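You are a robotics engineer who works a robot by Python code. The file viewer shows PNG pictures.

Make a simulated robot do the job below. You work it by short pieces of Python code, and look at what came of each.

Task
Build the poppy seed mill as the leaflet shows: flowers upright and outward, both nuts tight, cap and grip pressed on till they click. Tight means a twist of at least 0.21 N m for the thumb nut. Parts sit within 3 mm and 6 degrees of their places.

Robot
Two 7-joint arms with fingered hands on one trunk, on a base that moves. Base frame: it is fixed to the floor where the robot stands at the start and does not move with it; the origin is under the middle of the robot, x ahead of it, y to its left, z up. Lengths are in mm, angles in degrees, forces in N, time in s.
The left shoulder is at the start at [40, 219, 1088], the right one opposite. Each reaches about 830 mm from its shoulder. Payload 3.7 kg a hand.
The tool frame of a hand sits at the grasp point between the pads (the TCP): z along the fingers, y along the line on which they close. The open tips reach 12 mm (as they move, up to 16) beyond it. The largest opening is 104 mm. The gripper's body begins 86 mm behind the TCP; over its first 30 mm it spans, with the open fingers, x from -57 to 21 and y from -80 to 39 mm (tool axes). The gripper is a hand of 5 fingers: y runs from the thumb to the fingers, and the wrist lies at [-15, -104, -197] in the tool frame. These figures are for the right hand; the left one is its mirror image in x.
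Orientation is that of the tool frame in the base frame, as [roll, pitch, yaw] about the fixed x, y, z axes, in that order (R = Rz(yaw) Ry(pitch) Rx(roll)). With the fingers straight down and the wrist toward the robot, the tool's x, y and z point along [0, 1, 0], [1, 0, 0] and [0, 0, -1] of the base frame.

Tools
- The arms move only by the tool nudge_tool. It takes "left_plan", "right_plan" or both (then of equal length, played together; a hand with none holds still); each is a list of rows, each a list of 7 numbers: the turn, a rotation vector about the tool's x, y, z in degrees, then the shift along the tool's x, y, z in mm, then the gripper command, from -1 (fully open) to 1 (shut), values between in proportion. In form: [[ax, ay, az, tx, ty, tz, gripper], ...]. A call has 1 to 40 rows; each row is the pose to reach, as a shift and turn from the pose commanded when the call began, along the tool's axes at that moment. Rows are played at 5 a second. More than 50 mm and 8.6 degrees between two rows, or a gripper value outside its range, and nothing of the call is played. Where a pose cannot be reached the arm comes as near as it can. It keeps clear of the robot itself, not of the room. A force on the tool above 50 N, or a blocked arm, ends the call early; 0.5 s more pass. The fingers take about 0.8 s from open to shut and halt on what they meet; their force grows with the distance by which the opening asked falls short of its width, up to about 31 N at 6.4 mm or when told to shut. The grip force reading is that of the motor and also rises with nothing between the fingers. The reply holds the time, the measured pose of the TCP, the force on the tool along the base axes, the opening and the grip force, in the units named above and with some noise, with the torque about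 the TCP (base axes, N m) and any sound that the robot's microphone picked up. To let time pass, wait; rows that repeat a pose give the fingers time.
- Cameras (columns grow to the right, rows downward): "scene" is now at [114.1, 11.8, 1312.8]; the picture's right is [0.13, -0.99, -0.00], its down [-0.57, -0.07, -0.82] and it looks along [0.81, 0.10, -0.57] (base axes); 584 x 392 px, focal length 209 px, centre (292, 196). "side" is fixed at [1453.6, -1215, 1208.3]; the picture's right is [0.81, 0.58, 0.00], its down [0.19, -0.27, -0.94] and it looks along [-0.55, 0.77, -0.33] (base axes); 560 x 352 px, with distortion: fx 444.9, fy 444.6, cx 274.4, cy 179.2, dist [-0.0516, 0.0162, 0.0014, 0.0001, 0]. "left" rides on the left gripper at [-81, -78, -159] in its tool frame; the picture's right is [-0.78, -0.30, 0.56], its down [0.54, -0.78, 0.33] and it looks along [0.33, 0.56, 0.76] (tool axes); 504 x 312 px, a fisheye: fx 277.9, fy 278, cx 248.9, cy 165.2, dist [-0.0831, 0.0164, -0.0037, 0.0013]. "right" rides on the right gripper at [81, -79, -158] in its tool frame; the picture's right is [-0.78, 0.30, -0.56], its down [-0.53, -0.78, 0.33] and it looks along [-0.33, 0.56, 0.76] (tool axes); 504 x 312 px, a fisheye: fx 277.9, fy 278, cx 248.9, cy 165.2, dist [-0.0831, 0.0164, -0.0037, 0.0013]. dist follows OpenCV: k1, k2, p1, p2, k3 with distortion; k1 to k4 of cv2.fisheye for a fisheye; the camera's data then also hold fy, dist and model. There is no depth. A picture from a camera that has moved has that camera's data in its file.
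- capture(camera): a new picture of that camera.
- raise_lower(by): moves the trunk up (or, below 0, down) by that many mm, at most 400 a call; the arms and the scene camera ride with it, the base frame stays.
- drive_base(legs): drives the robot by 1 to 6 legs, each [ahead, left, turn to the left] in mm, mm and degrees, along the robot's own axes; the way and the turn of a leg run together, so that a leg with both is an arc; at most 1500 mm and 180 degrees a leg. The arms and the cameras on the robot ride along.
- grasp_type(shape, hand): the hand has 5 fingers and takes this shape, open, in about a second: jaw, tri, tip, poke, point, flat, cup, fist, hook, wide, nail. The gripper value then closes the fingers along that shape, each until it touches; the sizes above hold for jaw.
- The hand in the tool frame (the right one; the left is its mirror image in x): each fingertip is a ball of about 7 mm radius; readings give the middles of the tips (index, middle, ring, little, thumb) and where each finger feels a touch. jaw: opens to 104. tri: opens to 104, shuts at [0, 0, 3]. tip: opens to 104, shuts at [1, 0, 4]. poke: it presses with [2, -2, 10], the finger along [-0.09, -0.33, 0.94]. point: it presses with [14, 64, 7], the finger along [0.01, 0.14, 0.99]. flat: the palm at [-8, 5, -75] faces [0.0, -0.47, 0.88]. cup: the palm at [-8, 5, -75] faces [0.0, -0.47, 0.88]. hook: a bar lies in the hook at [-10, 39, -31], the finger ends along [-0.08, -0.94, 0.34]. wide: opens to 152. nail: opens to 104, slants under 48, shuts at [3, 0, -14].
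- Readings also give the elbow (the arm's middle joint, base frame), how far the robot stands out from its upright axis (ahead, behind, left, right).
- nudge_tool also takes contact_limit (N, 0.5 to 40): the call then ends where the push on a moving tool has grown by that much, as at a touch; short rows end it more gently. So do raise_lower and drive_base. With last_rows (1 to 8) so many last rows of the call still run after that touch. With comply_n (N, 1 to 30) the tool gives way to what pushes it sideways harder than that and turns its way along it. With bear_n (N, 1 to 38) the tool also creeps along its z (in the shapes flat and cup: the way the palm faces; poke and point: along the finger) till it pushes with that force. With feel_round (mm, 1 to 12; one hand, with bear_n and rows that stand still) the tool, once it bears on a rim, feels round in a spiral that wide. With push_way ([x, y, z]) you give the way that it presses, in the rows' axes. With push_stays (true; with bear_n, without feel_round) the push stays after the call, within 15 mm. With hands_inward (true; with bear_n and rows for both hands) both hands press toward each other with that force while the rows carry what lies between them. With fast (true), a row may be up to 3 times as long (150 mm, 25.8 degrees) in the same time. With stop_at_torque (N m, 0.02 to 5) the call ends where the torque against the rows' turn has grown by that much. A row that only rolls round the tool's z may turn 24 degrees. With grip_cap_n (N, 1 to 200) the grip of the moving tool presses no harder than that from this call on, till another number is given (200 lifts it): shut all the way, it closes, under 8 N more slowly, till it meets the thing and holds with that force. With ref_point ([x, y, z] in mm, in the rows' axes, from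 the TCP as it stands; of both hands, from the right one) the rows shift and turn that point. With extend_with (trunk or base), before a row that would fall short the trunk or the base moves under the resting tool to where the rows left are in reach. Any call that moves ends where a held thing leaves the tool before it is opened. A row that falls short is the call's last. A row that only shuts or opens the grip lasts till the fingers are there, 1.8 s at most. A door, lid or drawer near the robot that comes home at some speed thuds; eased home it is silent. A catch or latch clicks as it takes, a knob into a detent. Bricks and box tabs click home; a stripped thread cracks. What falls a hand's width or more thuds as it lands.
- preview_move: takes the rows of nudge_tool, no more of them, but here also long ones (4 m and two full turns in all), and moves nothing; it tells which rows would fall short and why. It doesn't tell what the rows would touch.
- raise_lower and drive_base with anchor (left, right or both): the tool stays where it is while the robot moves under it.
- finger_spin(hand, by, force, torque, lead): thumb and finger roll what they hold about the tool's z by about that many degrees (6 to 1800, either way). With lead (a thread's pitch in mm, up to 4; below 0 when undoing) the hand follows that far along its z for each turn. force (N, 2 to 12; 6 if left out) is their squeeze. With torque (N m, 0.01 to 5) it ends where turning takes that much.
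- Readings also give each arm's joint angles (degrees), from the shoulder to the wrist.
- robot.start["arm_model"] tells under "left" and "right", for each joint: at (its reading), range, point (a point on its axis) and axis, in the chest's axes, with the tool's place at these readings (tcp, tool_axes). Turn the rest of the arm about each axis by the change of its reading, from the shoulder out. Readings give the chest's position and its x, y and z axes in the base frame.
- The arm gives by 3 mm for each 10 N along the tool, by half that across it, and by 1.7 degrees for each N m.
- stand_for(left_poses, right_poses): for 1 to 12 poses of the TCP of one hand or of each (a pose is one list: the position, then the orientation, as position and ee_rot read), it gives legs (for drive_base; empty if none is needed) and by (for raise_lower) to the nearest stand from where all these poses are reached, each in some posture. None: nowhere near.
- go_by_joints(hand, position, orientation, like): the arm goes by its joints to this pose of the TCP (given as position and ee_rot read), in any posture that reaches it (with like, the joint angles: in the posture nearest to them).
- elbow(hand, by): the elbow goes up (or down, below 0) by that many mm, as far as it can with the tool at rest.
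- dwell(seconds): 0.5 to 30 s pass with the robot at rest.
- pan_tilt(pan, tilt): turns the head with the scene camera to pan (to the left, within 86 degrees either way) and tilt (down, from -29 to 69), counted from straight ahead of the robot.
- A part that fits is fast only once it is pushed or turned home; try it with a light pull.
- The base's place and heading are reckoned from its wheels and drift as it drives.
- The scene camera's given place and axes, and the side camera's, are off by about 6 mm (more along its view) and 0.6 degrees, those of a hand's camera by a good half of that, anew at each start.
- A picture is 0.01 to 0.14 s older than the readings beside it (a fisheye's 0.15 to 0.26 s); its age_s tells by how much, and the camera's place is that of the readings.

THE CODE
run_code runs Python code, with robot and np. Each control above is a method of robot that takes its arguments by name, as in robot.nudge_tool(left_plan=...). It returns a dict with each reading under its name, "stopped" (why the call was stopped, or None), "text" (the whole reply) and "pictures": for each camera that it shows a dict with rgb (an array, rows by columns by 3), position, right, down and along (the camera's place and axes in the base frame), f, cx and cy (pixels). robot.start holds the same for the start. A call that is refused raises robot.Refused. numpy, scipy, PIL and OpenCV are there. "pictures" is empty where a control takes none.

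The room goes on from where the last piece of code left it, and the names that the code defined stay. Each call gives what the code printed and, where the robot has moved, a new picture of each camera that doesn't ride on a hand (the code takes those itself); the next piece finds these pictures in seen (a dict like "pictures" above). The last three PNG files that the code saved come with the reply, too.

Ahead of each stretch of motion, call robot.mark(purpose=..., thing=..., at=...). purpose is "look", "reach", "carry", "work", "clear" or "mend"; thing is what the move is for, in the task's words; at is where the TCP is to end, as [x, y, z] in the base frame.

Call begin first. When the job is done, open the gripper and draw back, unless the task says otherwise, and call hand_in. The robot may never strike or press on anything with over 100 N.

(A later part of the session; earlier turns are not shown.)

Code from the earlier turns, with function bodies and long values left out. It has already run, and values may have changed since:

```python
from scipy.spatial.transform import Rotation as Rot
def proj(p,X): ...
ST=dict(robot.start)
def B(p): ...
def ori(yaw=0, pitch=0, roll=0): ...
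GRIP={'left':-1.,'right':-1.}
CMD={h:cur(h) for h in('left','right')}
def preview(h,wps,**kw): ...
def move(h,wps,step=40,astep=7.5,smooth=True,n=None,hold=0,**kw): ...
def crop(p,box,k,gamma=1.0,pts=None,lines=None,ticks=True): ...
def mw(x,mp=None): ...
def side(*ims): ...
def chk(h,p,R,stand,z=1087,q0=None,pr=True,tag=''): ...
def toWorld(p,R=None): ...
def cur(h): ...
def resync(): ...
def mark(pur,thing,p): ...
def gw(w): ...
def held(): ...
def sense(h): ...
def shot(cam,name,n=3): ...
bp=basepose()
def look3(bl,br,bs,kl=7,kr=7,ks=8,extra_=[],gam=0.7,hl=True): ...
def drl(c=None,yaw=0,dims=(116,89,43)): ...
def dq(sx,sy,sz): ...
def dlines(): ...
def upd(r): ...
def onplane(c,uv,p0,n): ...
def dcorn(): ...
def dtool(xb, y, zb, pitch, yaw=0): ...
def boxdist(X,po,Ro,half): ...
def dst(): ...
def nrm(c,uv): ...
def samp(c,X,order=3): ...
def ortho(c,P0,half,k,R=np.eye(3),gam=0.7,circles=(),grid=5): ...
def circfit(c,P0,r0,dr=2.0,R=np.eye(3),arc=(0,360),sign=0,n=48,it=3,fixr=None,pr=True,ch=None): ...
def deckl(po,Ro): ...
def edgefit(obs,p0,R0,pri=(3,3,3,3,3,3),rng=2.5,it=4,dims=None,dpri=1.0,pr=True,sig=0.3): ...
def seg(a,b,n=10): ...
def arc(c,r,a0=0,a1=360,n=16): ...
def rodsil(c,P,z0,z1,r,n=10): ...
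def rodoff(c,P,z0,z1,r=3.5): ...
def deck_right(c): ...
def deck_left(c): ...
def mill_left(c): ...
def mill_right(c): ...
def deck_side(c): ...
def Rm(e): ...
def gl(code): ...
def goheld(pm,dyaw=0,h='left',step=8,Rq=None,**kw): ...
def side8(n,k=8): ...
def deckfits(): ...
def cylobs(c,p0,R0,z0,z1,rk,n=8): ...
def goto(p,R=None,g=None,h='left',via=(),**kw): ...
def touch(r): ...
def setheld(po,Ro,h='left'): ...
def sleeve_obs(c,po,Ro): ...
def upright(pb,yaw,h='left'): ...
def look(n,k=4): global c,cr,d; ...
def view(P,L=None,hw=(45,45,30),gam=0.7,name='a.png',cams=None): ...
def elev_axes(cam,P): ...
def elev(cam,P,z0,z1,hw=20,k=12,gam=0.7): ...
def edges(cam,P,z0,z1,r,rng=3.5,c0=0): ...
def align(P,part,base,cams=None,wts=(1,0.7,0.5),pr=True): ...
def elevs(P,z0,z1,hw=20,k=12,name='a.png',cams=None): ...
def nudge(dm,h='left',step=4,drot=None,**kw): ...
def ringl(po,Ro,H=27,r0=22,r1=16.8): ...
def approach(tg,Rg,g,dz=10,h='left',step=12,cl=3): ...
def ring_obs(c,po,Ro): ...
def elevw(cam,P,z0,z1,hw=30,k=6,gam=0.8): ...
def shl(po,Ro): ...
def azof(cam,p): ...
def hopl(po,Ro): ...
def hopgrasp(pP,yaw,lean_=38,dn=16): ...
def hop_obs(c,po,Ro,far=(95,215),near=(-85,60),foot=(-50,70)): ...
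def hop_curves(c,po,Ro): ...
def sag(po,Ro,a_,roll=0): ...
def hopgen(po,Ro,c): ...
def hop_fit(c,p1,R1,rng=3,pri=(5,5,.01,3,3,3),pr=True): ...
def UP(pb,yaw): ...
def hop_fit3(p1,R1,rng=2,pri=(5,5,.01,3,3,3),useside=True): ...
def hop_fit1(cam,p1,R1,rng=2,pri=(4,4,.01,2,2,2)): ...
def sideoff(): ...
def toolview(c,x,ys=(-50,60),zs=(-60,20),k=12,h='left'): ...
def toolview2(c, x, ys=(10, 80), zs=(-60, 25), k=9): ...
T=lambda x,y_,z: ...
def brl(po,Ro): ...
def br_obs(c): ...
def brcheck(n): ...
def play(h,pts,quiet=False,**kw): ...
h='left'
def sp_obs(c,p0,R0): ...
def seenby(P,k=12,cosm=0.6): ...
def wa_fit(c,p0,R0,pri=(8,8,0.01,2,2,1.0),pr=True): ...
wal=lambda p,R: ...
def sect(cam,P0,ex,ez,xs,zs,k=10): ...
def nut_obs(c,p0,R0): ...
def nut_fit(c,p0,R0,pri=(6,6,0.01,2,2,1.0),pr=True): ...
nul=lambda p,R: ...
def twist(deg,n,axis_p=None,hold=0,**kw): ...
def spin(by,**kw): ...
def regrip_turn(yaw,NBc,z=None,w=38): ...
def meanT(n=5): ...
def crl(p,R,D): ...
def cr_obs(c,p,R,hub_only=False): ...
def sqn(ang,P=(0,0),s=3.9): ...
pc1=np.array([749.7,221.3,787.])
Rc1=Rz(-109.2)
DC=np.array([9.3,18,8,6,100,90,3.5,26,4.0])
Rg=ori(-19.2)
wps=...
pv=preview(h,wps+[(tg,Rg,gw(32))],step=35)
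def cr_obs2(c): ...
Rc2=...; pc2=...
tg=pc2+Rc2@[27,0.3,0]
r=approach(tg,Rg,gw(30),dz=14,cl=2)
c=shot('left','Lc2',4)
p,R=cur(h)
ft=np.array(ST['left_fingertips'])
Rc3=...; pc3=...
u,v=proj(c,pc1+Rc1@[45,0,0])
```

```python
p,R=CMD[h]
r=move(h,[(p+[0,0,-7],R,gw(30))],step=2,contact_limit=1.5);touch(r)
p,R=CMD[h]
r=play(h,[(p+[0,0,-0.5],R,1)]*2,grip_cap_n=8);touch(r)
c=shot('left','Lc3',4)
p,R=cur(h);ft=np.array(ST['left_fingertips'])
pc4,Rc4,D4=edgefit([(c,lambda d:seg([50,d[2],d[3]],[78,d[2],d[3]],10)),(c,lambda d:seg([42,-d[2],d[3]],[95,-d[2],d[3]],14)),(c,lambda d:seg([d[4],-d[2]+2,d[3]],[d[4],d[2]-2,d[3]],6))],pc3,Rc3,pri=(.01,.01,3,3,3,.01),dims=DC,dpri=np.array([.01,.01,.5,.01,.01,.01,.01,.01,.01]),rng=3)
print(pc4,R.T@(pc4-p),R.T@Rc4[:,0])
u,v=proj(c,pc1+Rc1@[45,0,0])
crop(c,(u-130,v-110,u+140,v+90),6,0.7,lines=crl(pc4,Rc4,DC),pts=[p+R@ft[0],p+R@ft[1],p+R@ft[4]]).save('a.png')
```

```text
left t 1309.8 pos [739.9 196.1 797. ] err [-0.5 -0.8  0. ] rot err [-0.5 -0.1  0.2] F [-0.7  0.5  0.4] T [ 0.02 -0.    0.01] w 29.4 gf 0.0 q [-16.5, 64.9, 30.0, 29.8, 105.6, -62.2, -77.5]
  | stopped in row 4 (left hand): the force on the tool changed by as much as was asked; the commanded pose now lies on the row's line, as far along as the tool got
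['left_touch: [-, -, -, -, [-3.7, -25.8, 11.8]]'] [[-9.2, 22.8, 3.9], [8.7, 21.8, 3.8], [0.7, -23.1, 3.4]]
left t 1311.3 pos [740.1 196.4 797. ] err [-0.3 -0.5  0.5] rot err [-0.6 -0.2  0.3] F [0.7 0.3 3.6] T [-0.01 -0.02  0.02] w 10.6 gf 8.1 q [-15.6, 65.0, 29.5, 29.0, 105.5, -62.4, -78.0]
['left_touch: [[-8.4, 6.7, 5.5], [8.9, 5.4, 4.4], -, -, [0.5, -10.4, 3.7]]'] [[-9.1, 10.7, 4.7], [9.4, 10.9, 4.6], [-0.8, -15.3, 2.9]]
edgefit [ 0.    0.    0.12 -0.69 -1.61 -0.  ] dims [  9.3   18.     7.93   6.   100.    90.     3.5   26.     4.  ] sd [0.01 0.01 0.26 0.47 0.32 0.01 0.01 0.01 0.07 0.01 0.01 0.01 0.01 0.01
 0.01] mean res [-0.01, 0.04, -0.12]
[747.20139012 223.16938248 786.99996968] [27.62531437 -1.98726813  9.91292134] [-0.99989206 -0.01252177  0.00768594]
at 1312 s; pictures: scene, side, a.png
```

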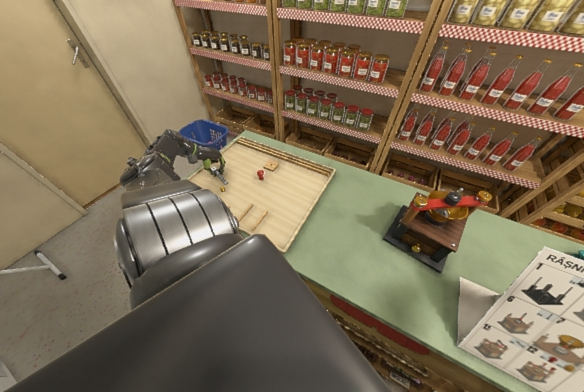

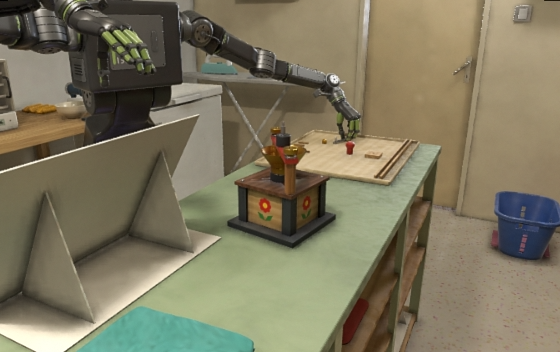

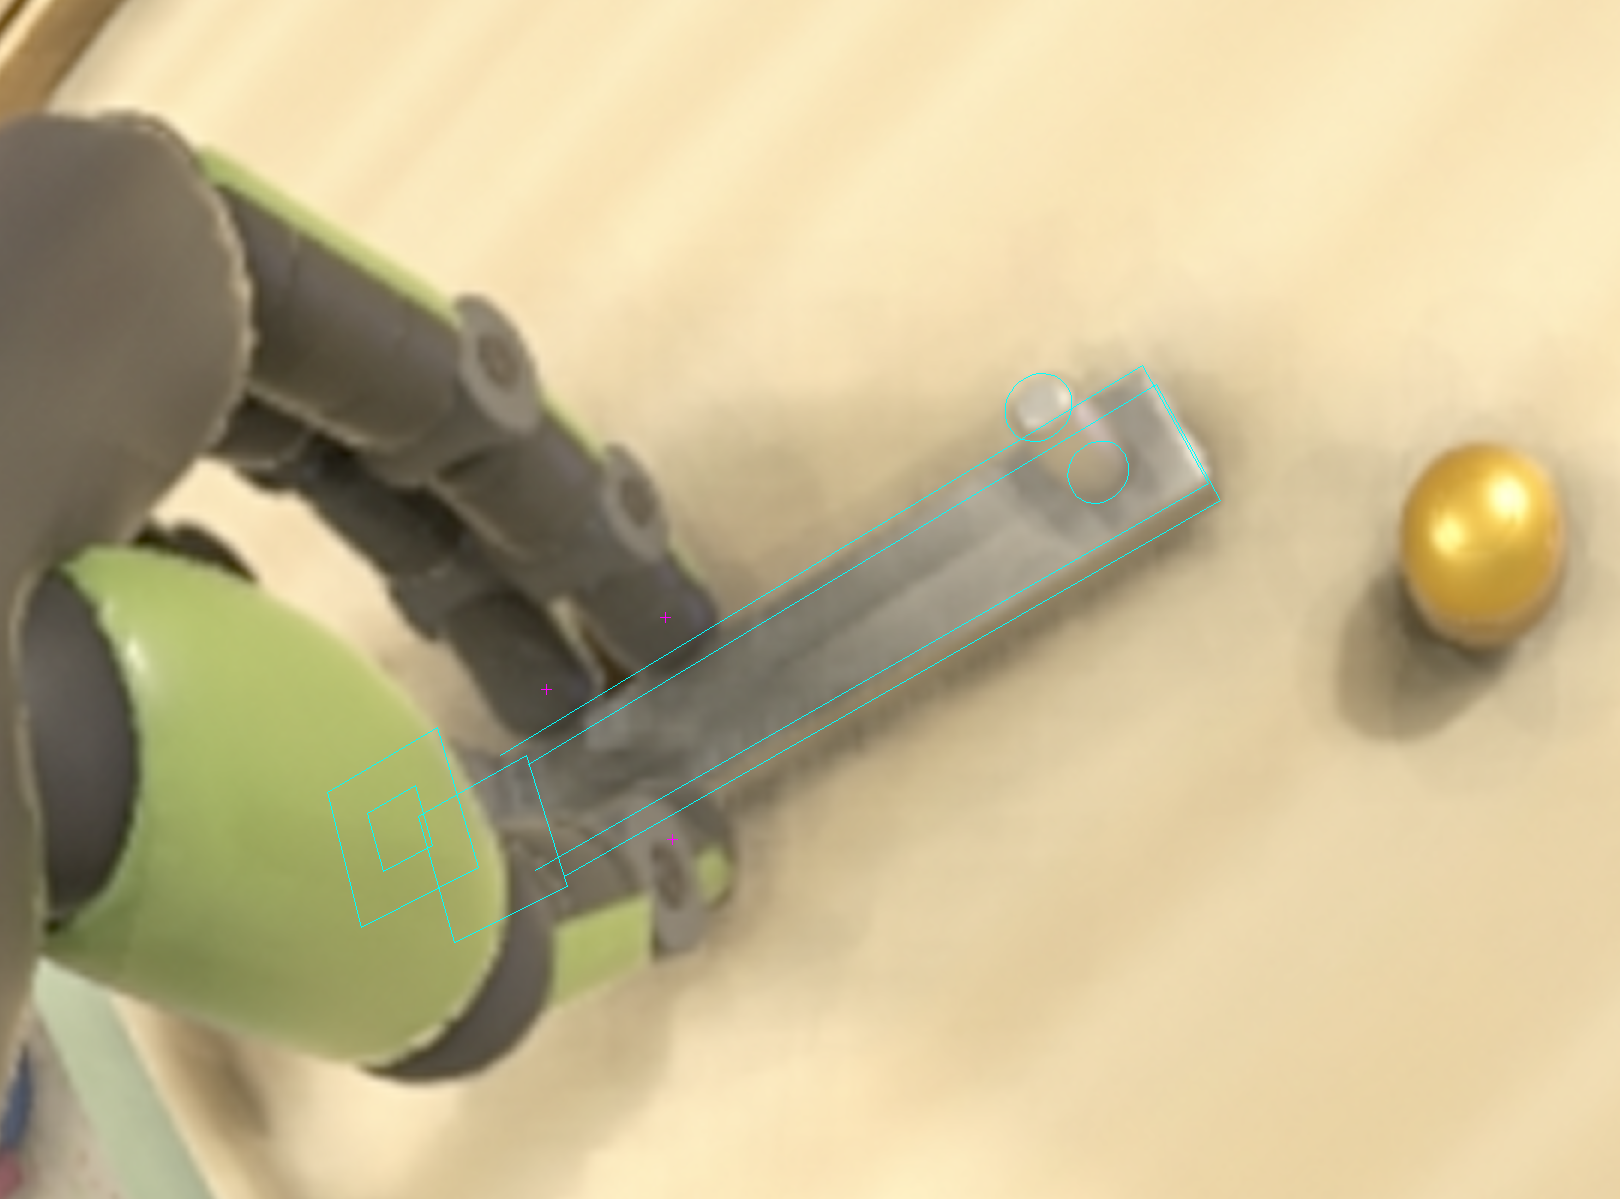

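```python
setheld(pc4,Rc4)
mark('carry','crank',mw([0,-27,203]))
p,R=CMD[h]
r=play(h,[(p+[0,0,z],R,1) for z in (4,10,18,28,38)]);touch(r)
c=shot('left','Lc4',4);d=side8('Dc4',8)
ph,Rh=held()
def cr_fit(c,ph,Rh,pri=(3,3,3,1,2,0.7),pr=True):
    az=np.degrees(np.arctan2(*(Rh.T@(c['position']-ph-Rh@[89,0,0]))[[1,0]]))
    obs=[(c,lambda d:seg([50,d[2],d[3]],[78,d[2],d[3]],10)),(c,lambda d:seg([42,-d[2],d[3]],[95,-d[2],d[3]],14)),(c,lambda d:seg([d[4],-d[2]+2,d[3]],[d[4],d[2]-2,d[3]],6)),(c,lambda d:seg([42,-d[2],0],[95,-d[2],0],10))]
    return edgefit(obs,ph,Rh,pri=pri,dims=DC,dpri=0.01,rng=2.5,pr=pr)
DC[5]=89.3;DC[6]=3.7
u,v=proj(c,ph+Rh@[45,0,0])
crop(c,(u-130,v-110,u+140,v+90),6,0.7,lines=crl(ph,Rh,DC)).save('a.png')
u,v=proj(d,ph+Rh@[45,0,0])
crop(d,(u-30,v-25,u+30,v+20),20,0.7,lines=crl(ph,Rh,DC)).save('b.png')
```

```text
held [27.63 -1.99  9.91] axis in tool [-0.008  0.006 -1.   ]
left t 1313.1 pos [740.  196.3 810.6] err [0. 0. 0.] rot err [0. 0. 0.] F [-0.3  0.4  0.3] T [ 0.03 -0.   -0.03] w 0.0 gf 1.8 q [-20.9, 65.4, 33.1, 33.3, 105.8, -62.3, -74.8]
  | stopped in row 4 (left hand): the held thing left the tool; the commanded pose is now the measured one
[] [[-8.7, 4.5, 3.9], [8.9, 6.6, 4.6], [0.1, -7.7, 3.0]]
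at 1314 s; pictures: scene, side, a.png, b.png
```

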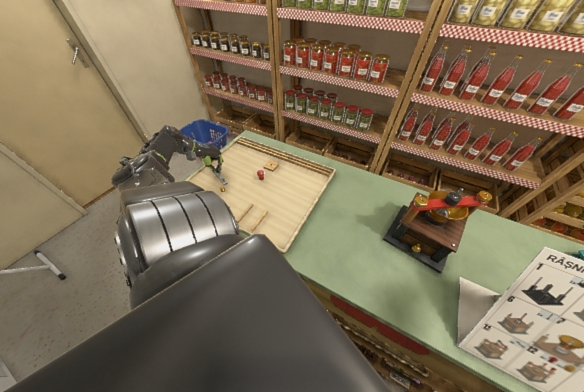

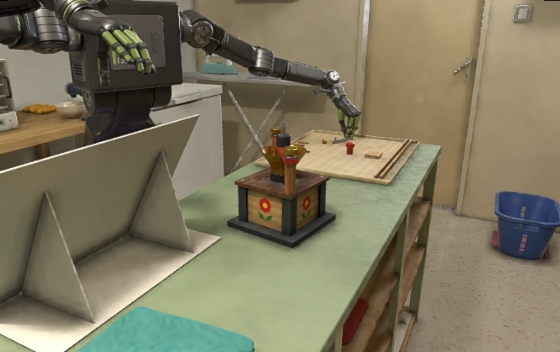

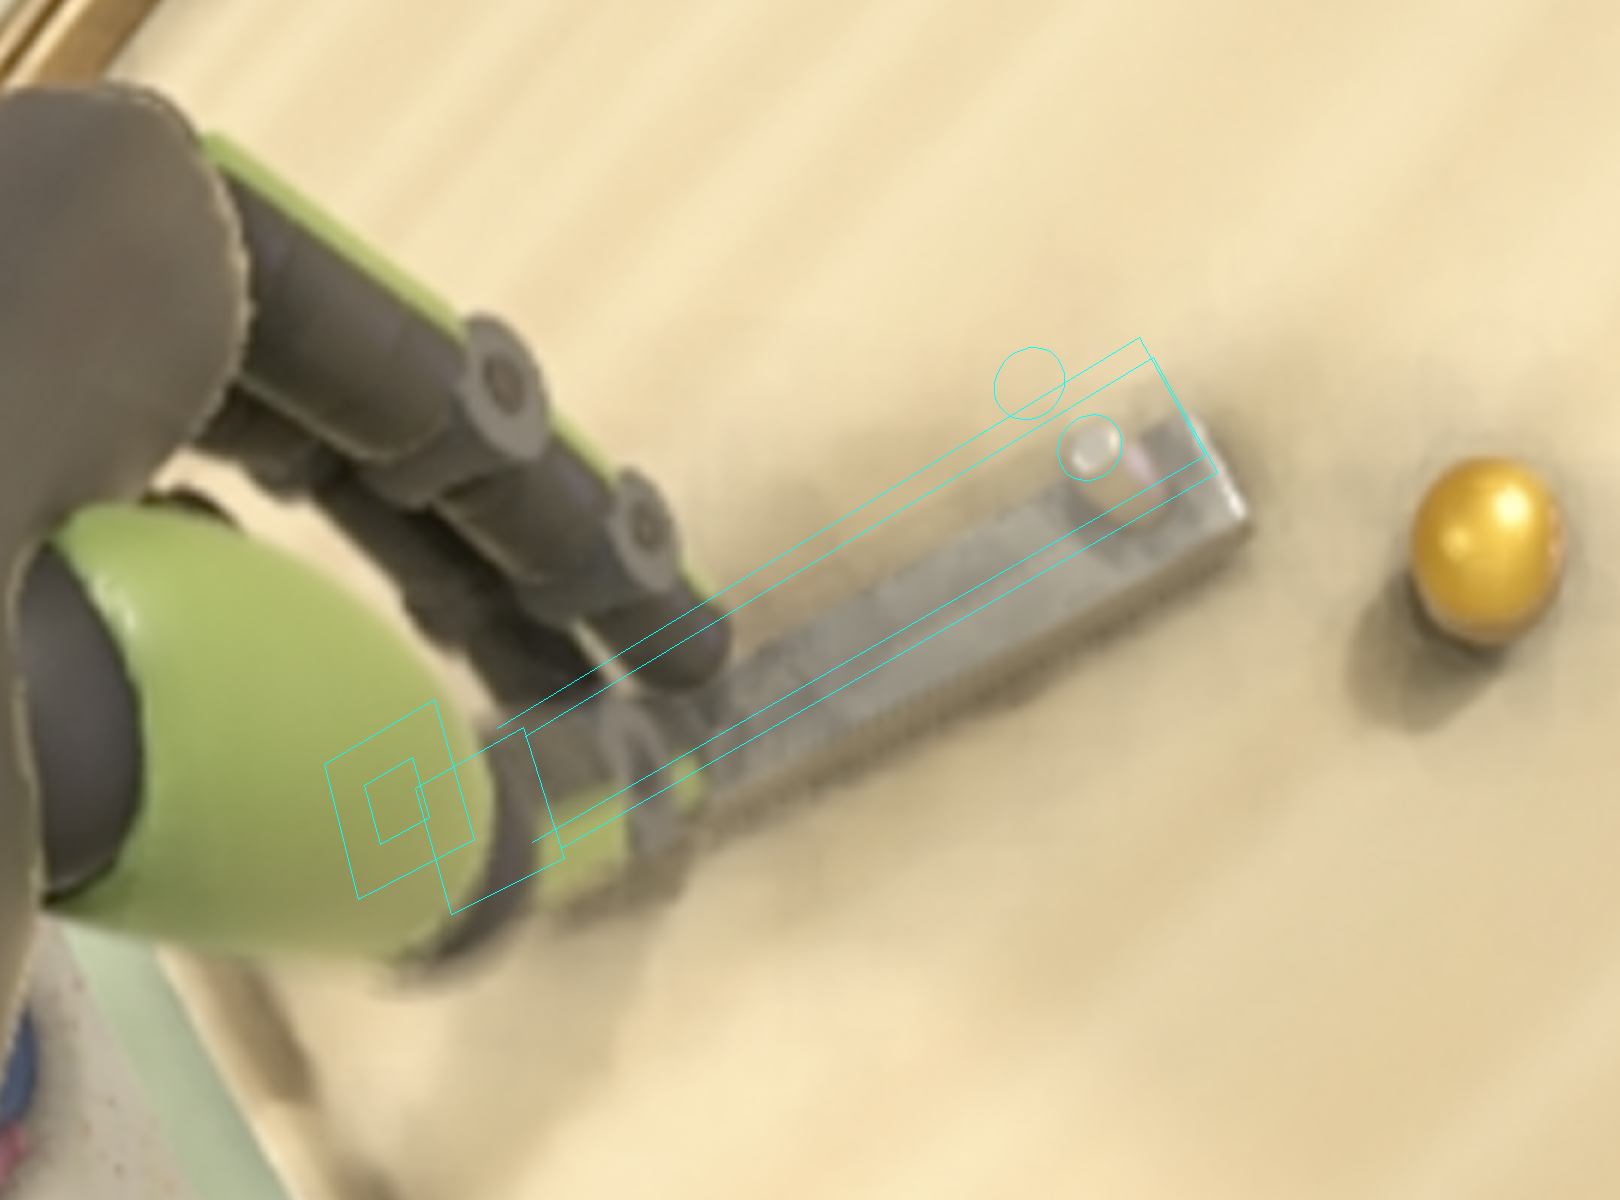

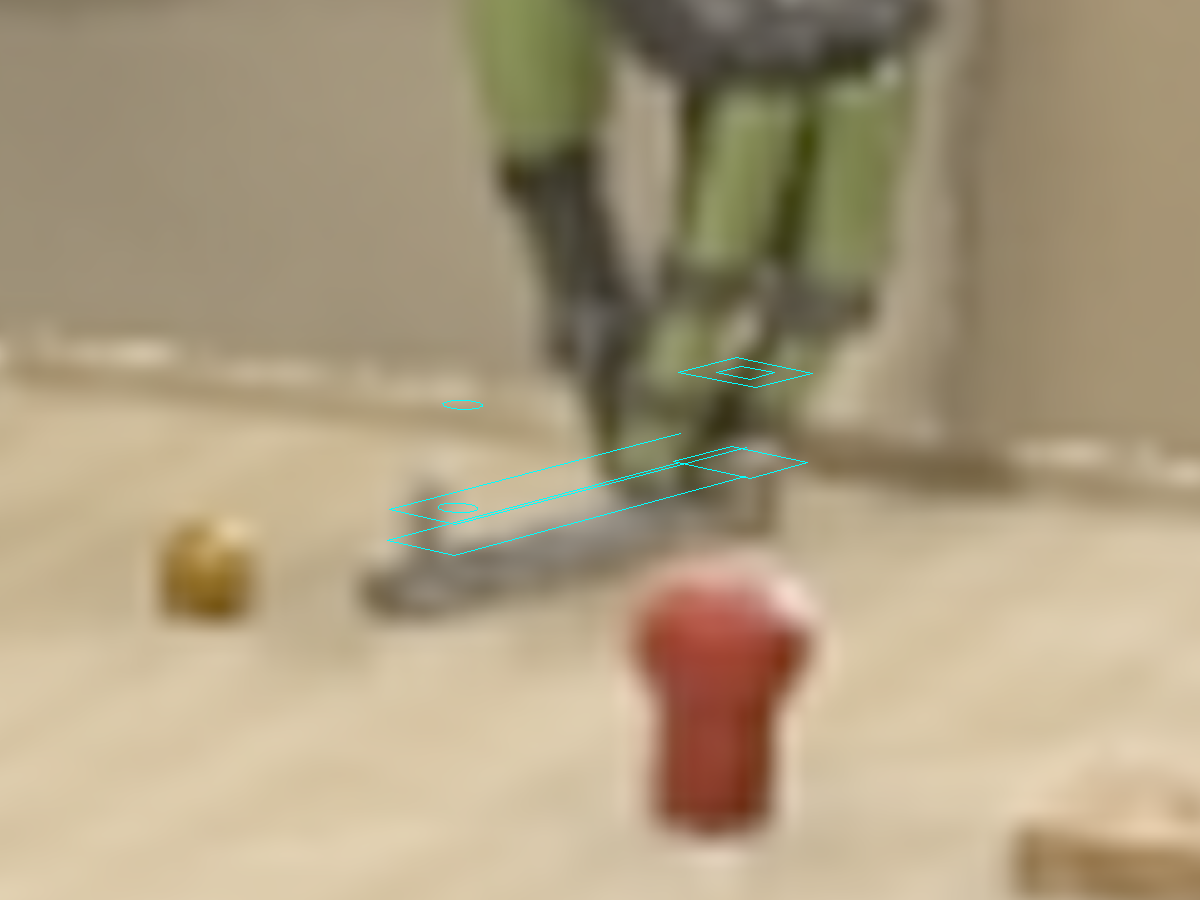

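```python
pc5,Rc5,D5=edgefit([(c,lambda d:seg([45,d[2],d[3]],[78,d[2],d[3]],10)),(c,lambda d:seg([42,-d[2],d[3]],[95,-d[2],d[3]],14)),(c,lambda d:seg([d[4],-d[2]+2,d[3]],[d[4],d[2]-2,d[3]],6))],pc4,Rc4,pri=(.01,.01,5,4,4,.01),dims=DC,dpri=0.01,rng=4,it=6)
yawc=np.degrees(np.arctan2(Rc5[1,0],Rc5[0,0]));print(pc5,yawc)
Rg=ori(yawc+90);tg=pc5+Rc5@[2.5,0.3,14.5]
mark('mend','crank',tg)
r=upd(robot.grasp_type(shape='tip',hand='left'));GRIP[h]=-1;sense(h)
p,R=CMD[h]
r=move(h,[(p+[2,4,11],R,gw(80)),(tg+[0,0,20],Rg,gw(36))],step=10,hold=1)
c=shot('left','Lc5',4);p,R=cur(h);ft=np.array(ST['left_fingertips'])
pc6,Rc6,D6=edgefit(cr_obs(c,pc5,Rc5),pc5,Rc5,pri=(.01,.01,3,3,3,.01),dims=DC,dpri=np.array([.5,.5,.5,.01,1,.01,.01,.01,.5]),rng=3)
print(pc6,np.degrees(np.arctan2(Rc6[1,0],Rc6[0,0])),R.T@(pc6-p))
u,v=proj(c,pc6+Rc6@[40,0,0])
crop(c,(u-130,v-110,u+140,v+90),6,0.7,lines=crl(pc6,Rc6,D6),pts=[p+R@ft[0],p+R@ft[4]]).save('a.png')
```

```text
edgefit [-0.    0.   -3.62  0.89  2.07 -0.  ] dims [  9.3  18.    8.    6.  100.   89.3   3.7  26.    4. ] sd [0.01 0.01 0.27 0.12 0.33 0.01 0.01 0.01 0.01 0.01 0.01 0.01 0.01 0.01
 0.01] mean res [0.19, -0.12, -0.03]
[748.84834854 221.63296839 786.99986525] -113.2580054171995
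left t 1316.4 pos [745.6 211.  821.4] err [-2.5 -8.2 -0.1] rot err [-0.3  0.2  1.5] F [ 0.3 -0.1  0.1] T [-0.02 -0.01  0.  ] w 48.1 gf 0.0 q [10.1, 70.7, 13.6, 7.9, 102.2, -70.4, -89.7]
  | left hand out of reach, approached as far as the arm can: row 4 (row 4: the arm is stretched; short by 8.0 mm and 1.0 degrees)
edgefit [ 0.    0.    1.63 -0.34 -1.64  0.  ] dims [  9.13  16.49   7.83   6.   100.52  89.3    3.7   26.     3.97] sd [0.01 0.01 0.19 0.23 0.16 0.01 0.07 0.42 0.06 0.01 0.26 0.01 0.01 0.01
 0.08] mean res [0.12, -0.07, -0.02, -0.16, 0.08, 0.06, 0.14, 0.2, -0.02, -0.06, -0.01]
[747.47862495 222.59090278 786.99987257] -111.6235394062561 [11.68823175 -3.36999808 33.94618742]
at 1317 s; pictures: scene, side, a.png
```

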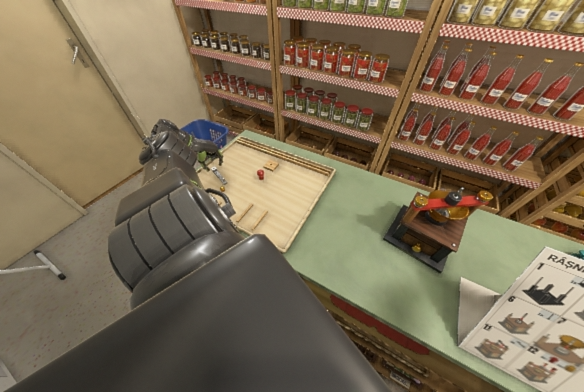

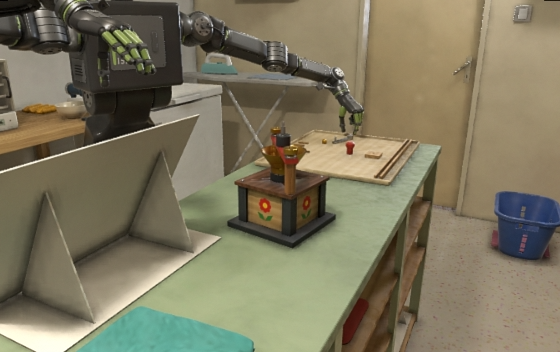

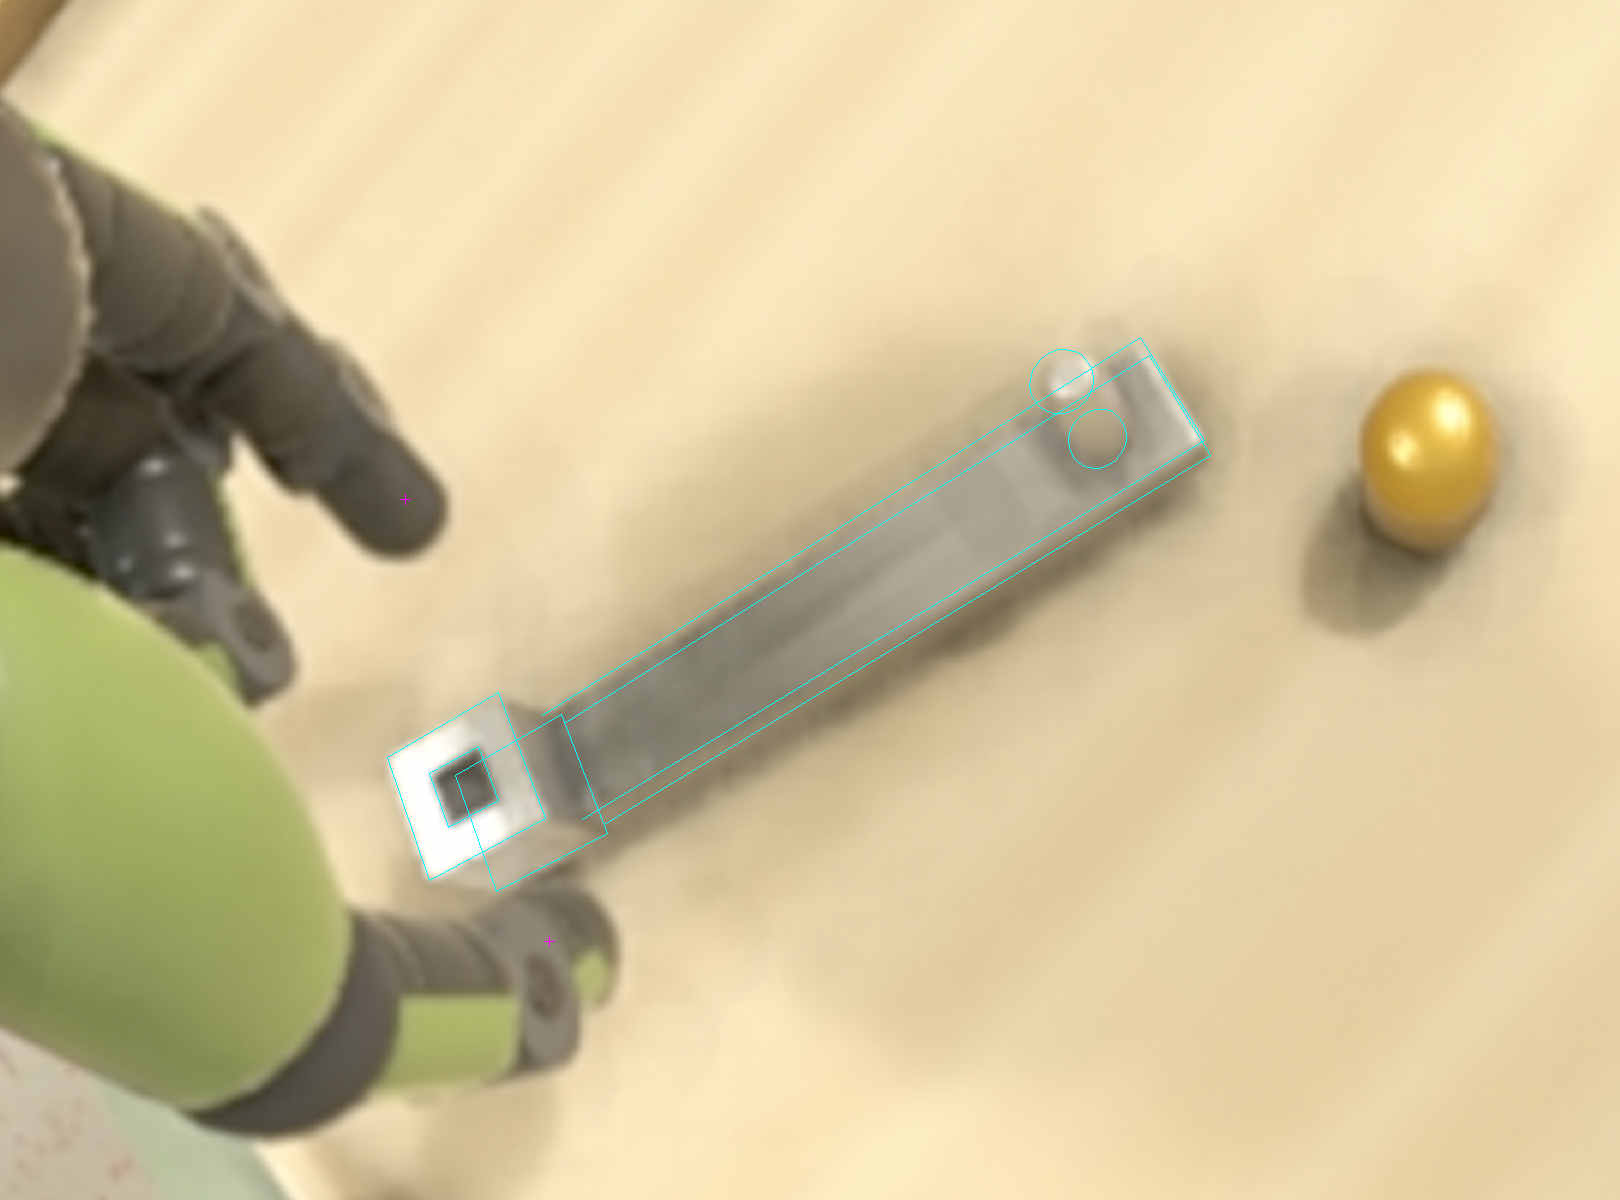

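```python
DC=np.array([9.15,16.5,7.9,6,100.5,89.5,3.7,26,4.0])
Rg=ori(-21.6,0,12);tg=pc6+Rc6@[2.5,0,9.5]-Rg@[0,-0.4,3.4];print(tg)
chk(h,tg,Rg,bp,z=1205,q0=np.array(ST['left_joint angles']))
resync()
preview(h,[(tg+[0,0,14],Rg,gw(34)),(tg,Rg,gw(34))],step=10)
```

```text
[746.66902438 219.46228464 799.82556129]
           left err 0 margin 36 [-18  59  44  38  88 -57 -81] elbow [ 439.   29. 1057.]
4 rows: every row is in reach
left fingertips at the last pose, as now bent (base frame): [[719.0, 338.0, 797.0], [691.0, 342.0, 849.0], [691.0, 356.0, 860.0], [692.0, 365.0, 869.0], [670.0, 348.0, 798.0]]
at 1319 s; pictures: scene, side
```

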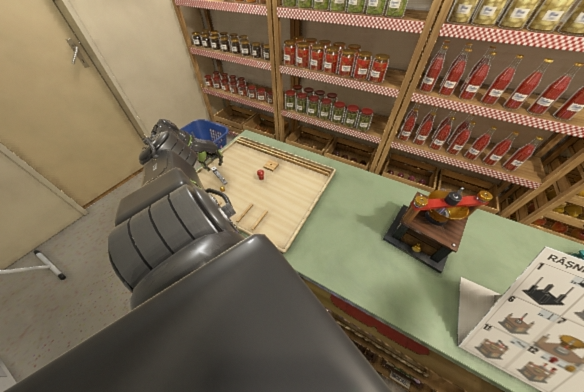

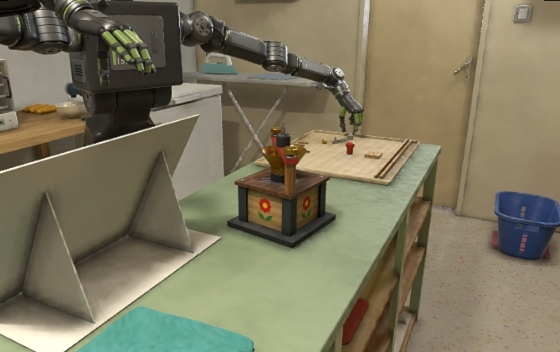

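```python
mid=np.array([694.5,343,797.5]);print(toWorld(B(mid),np.eye(3))[0],pc6+Rc6@[2.5,0,9.5])
r=approach(tg,Rg,gw(34),dz=14,cl=2,step=8);touch(r)
c=shot('left','Lc6',4);p,R=cur(h);ft=np.array(ST['left_fingertips'])
pc7,Rc7,D7=edgefit(cr_obs(c,pc6,Rc6),pc6,Rc6,pri=(.01,.01,3,3,3,.01),dims=DC,dpri=np.array([.1,.5,.1,.01,1,.01,.01,.01,.1]),rng=3)
print(pc7,np.degrees(np.arctan2(Rc7[1,0],Rc7[0,0])),[(Rc7.T@(p+R@ft[i]-pc7)).round(1) for i in (0,4)])
u,v=proj(c,pc6+Rc6@[40,0,0])
crop(c,(u-130,v-110,u+140,v+90),6,0.7,lines=crl(pc7,Rc7,D7),pts=[p+R@ft[0],p+R@ft[4]]).save('a.png')
```

```text
[744.97699879 221.3879601  797.5       ] [746.55734093 220.26679322 796.49985944]
miss [-0.2  0.8  0.5]
left t 1323.5 pos [745.7 220.  798.3] err [-1.1  1.1 -1.1] rot err [ 0.   0.1 -0.1] F [-0.2  0.   0.5] T [-0.01  0.01 -0.03] w 33.4 gf 0.1 q [-26.9, 63.2, 34.5, 39.7, 105.3, -50.9, -80.8]
[] [[-1.2, 24.0, 4.3], [9.9, -3.8, -47.0], [-0.3, -24.6, 3.2]]
edgefit [-0.    0.   -0.18  1.41 -1.69 -0.  ] dims [ 8.9  15.97  7.71  6.   98.99 89.5   3.7  26.    4.06] sd [0.01 0.01 0.18 0.26 0.15 0.01 0.08 0.29 0.05 0.01 0.33 0.01 0.01 0.01
 0.08] mean res [0.18, -0.25, 0.27, 0.12, -0.15, 0.09, -0.28, -0.19, 0.03, -0.16, 0.14]
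[745.38372032 221.90187647 786.99968636] -111.80271435285512 [array([ 2., 25.,  7.]), array([  1.4, -23.6,   8.3])]
at 1324 s; pictures: scene, side, a.png
```

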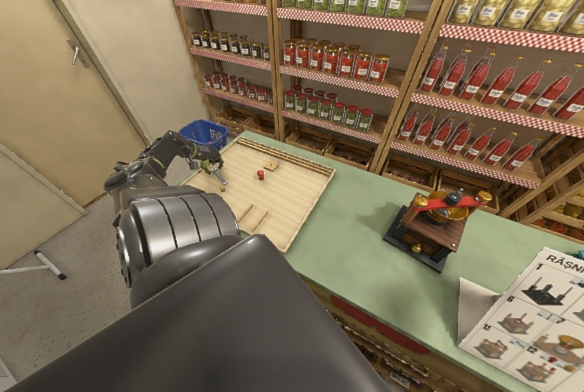

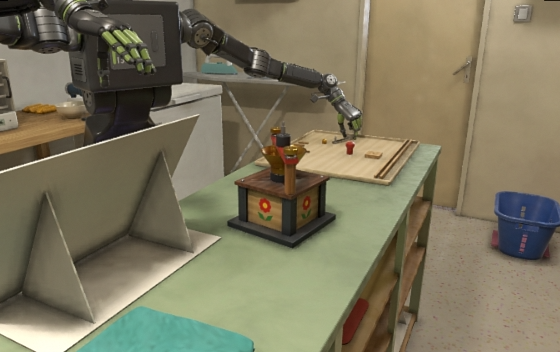

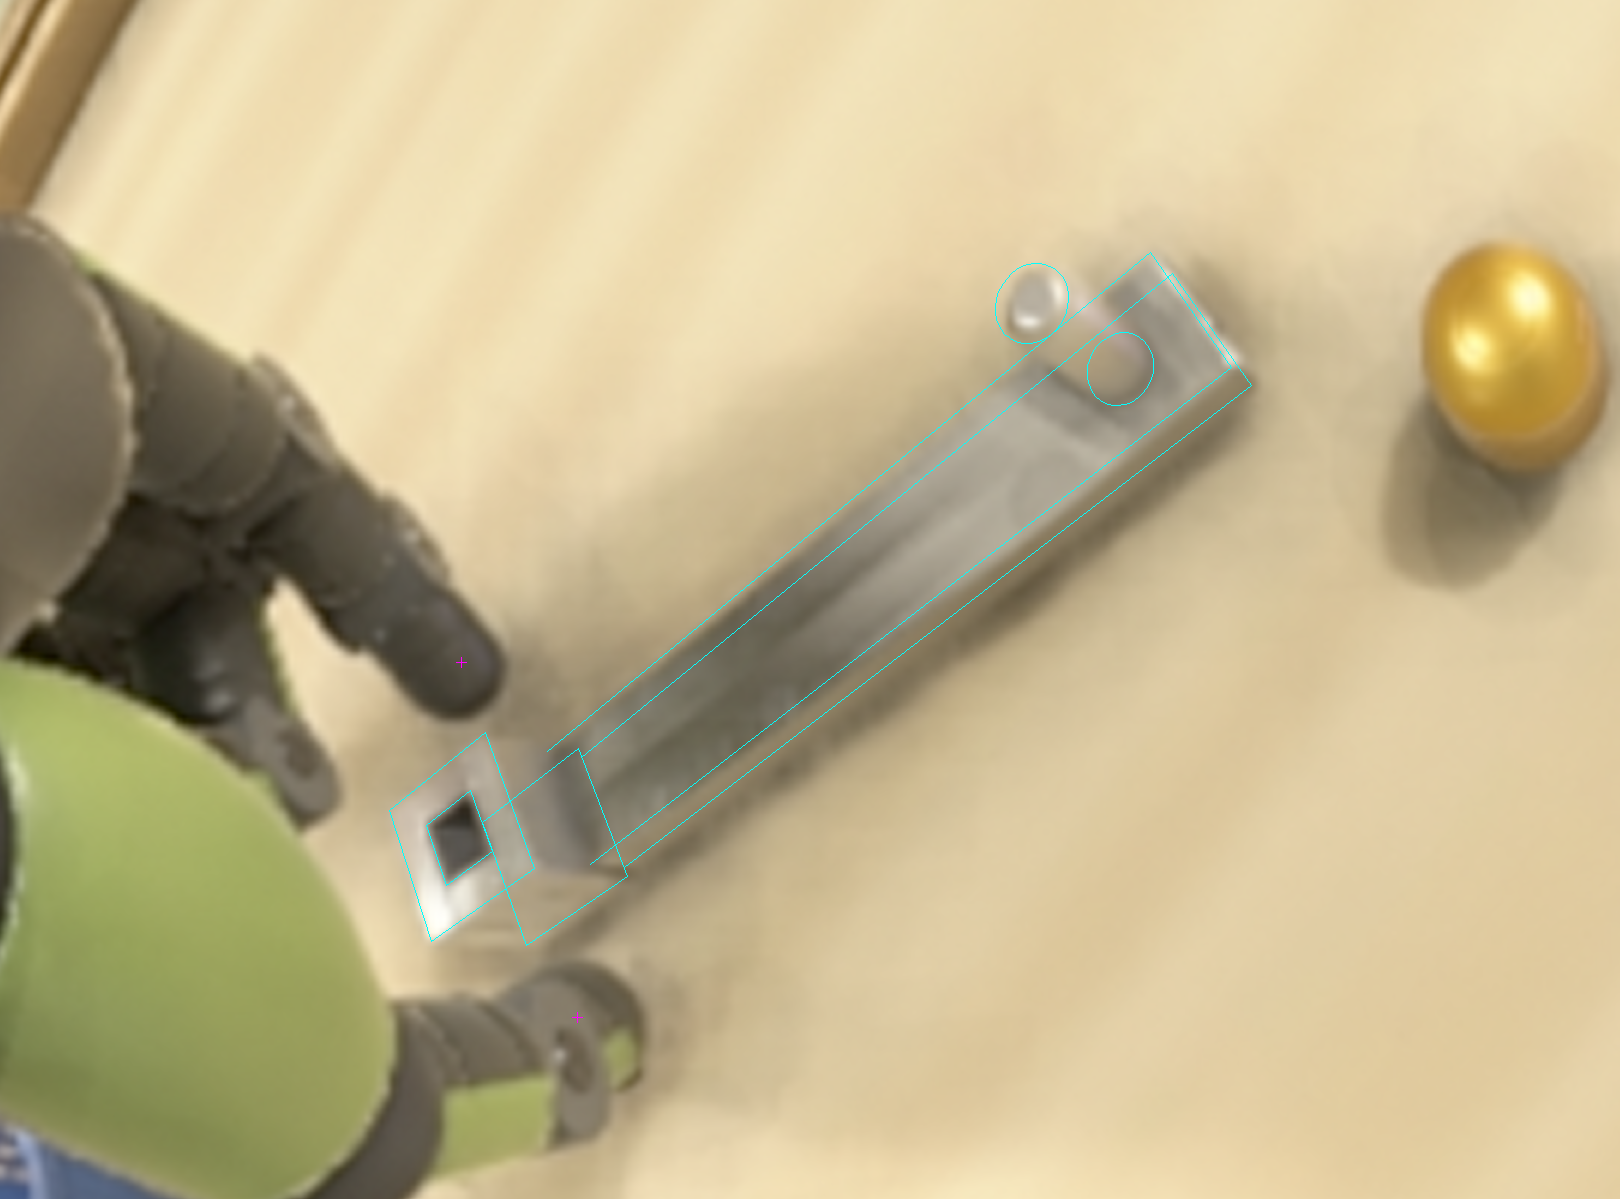

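```python
p,R=CMD[h]
r=play(h,[(p,R,1)]*3,grip_cap_n=12);touch(r)
c=shot('left','Lc7',4);p,R=cur(h)
def crk_fit(c,p0,R0,pri=(2,2,3,2,2,2),pr=True):
    o=cr_obs(c,p0,R0);o=[o[0],o[2],o[3]]+o[4:]
    o+=[(c,lambda d:seg([25,-d[2],0],[95,-d[2],0],10)),(c,lambda d:arc([d[5],0,d[7]],2.6,0,360,10))]
    return edgefit(o[:-1],p0,R0,pri=pri,dims=DC,dpri=0.01,rng=2.5,pr=pr,it=5)
pc8,Rc8,_=crk_fit(c,pc7,Rc7,pri=(0.3,0.3,3,2,2,3));setheld(pc8,Rc8)
p,R=CMD[h]
r=play(h,[(p+[0,0,z],R,1) for z in (3,6,10)]);touch(r)
c=shot('left','Lc8',4);d=side8('Dc8',8)
ph,Rh=held()
u,v=proj(c,ph+Rh@[40,0,0])
crop(c,(u-130,v-110,u+140,v+90),6,0.7,lines=crl(ph,Rh,DC)).save('a.png')
u,v=proj(d,ph+Rh@[45,0,0])
crop(d,(u-30,v-25,u+30,v+20),20,0.7,lines=crl(ph,Rh,DC)).save('b.png')
```

```text
left t 1328.0 pos [745.8 220.  798.4] err [-1.   1.1 -1. ] rot err [ 0.   0.  -0.1] F [0.  1.2 0.9] T [ 0.01 -0.01  0.04] w 14.3 gf 11.7 q [-27.0, 63.2, 34.6, 39.8, 105.3, -50.8, -80.7]
['left_touch: [[-2.2, 11.8, 4.0], -, -, -, [-1.2, -6.9, 3.2]]'] [[-2.2, 14.1, 3.6], [8.7, -4.8, -56.0], [-1.0, -12.4, 2.9]]
edgefit [-1.7  -0.13 -1.13 -0.1   2.43 -1.19] dims [  9.15  16.5    7.9    6.   100.5   89.5    3.7   26.     4.  ] sd [0.54 0.29 0.18 0.15 0.17 0.17 0.01 0.01 0.01 0.01 0.01 0.01 0.01 0.01
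 0.01] mean res [0.2, 0.18, 0.05, 0.0, 0.18, -0.13, -0.07, -0.08, -0.5, -0.04, 0.43]
held [-0.89  1.36 12.65] axis in tool [ 0.21   0.029 -0.977]
left t 1331.4 pos [747.1 220.  810.1] err [0.3 1.1 0.8] rot err [ 0.2 -0.1 -0.1] F [ 0.8 -0.  -1.6] T [ 0.02 -0.01 -0.04] w 14.4 gf 11.8 q [-31.6, 64.2, 35.8, 42.3, 107.7, -50.0, -79.1]
['left_touch: [[-0.2, 11.3, 4.1], -, -, -, [-0.1, -7.2, 3.1]]'] [[-0.3, 15.3, 4.8], [9.1, -2.5, -58.8], [0.2, -13.5, 3.5]]
at 1332 s; pictures: scene, side, a.png, b.png
```

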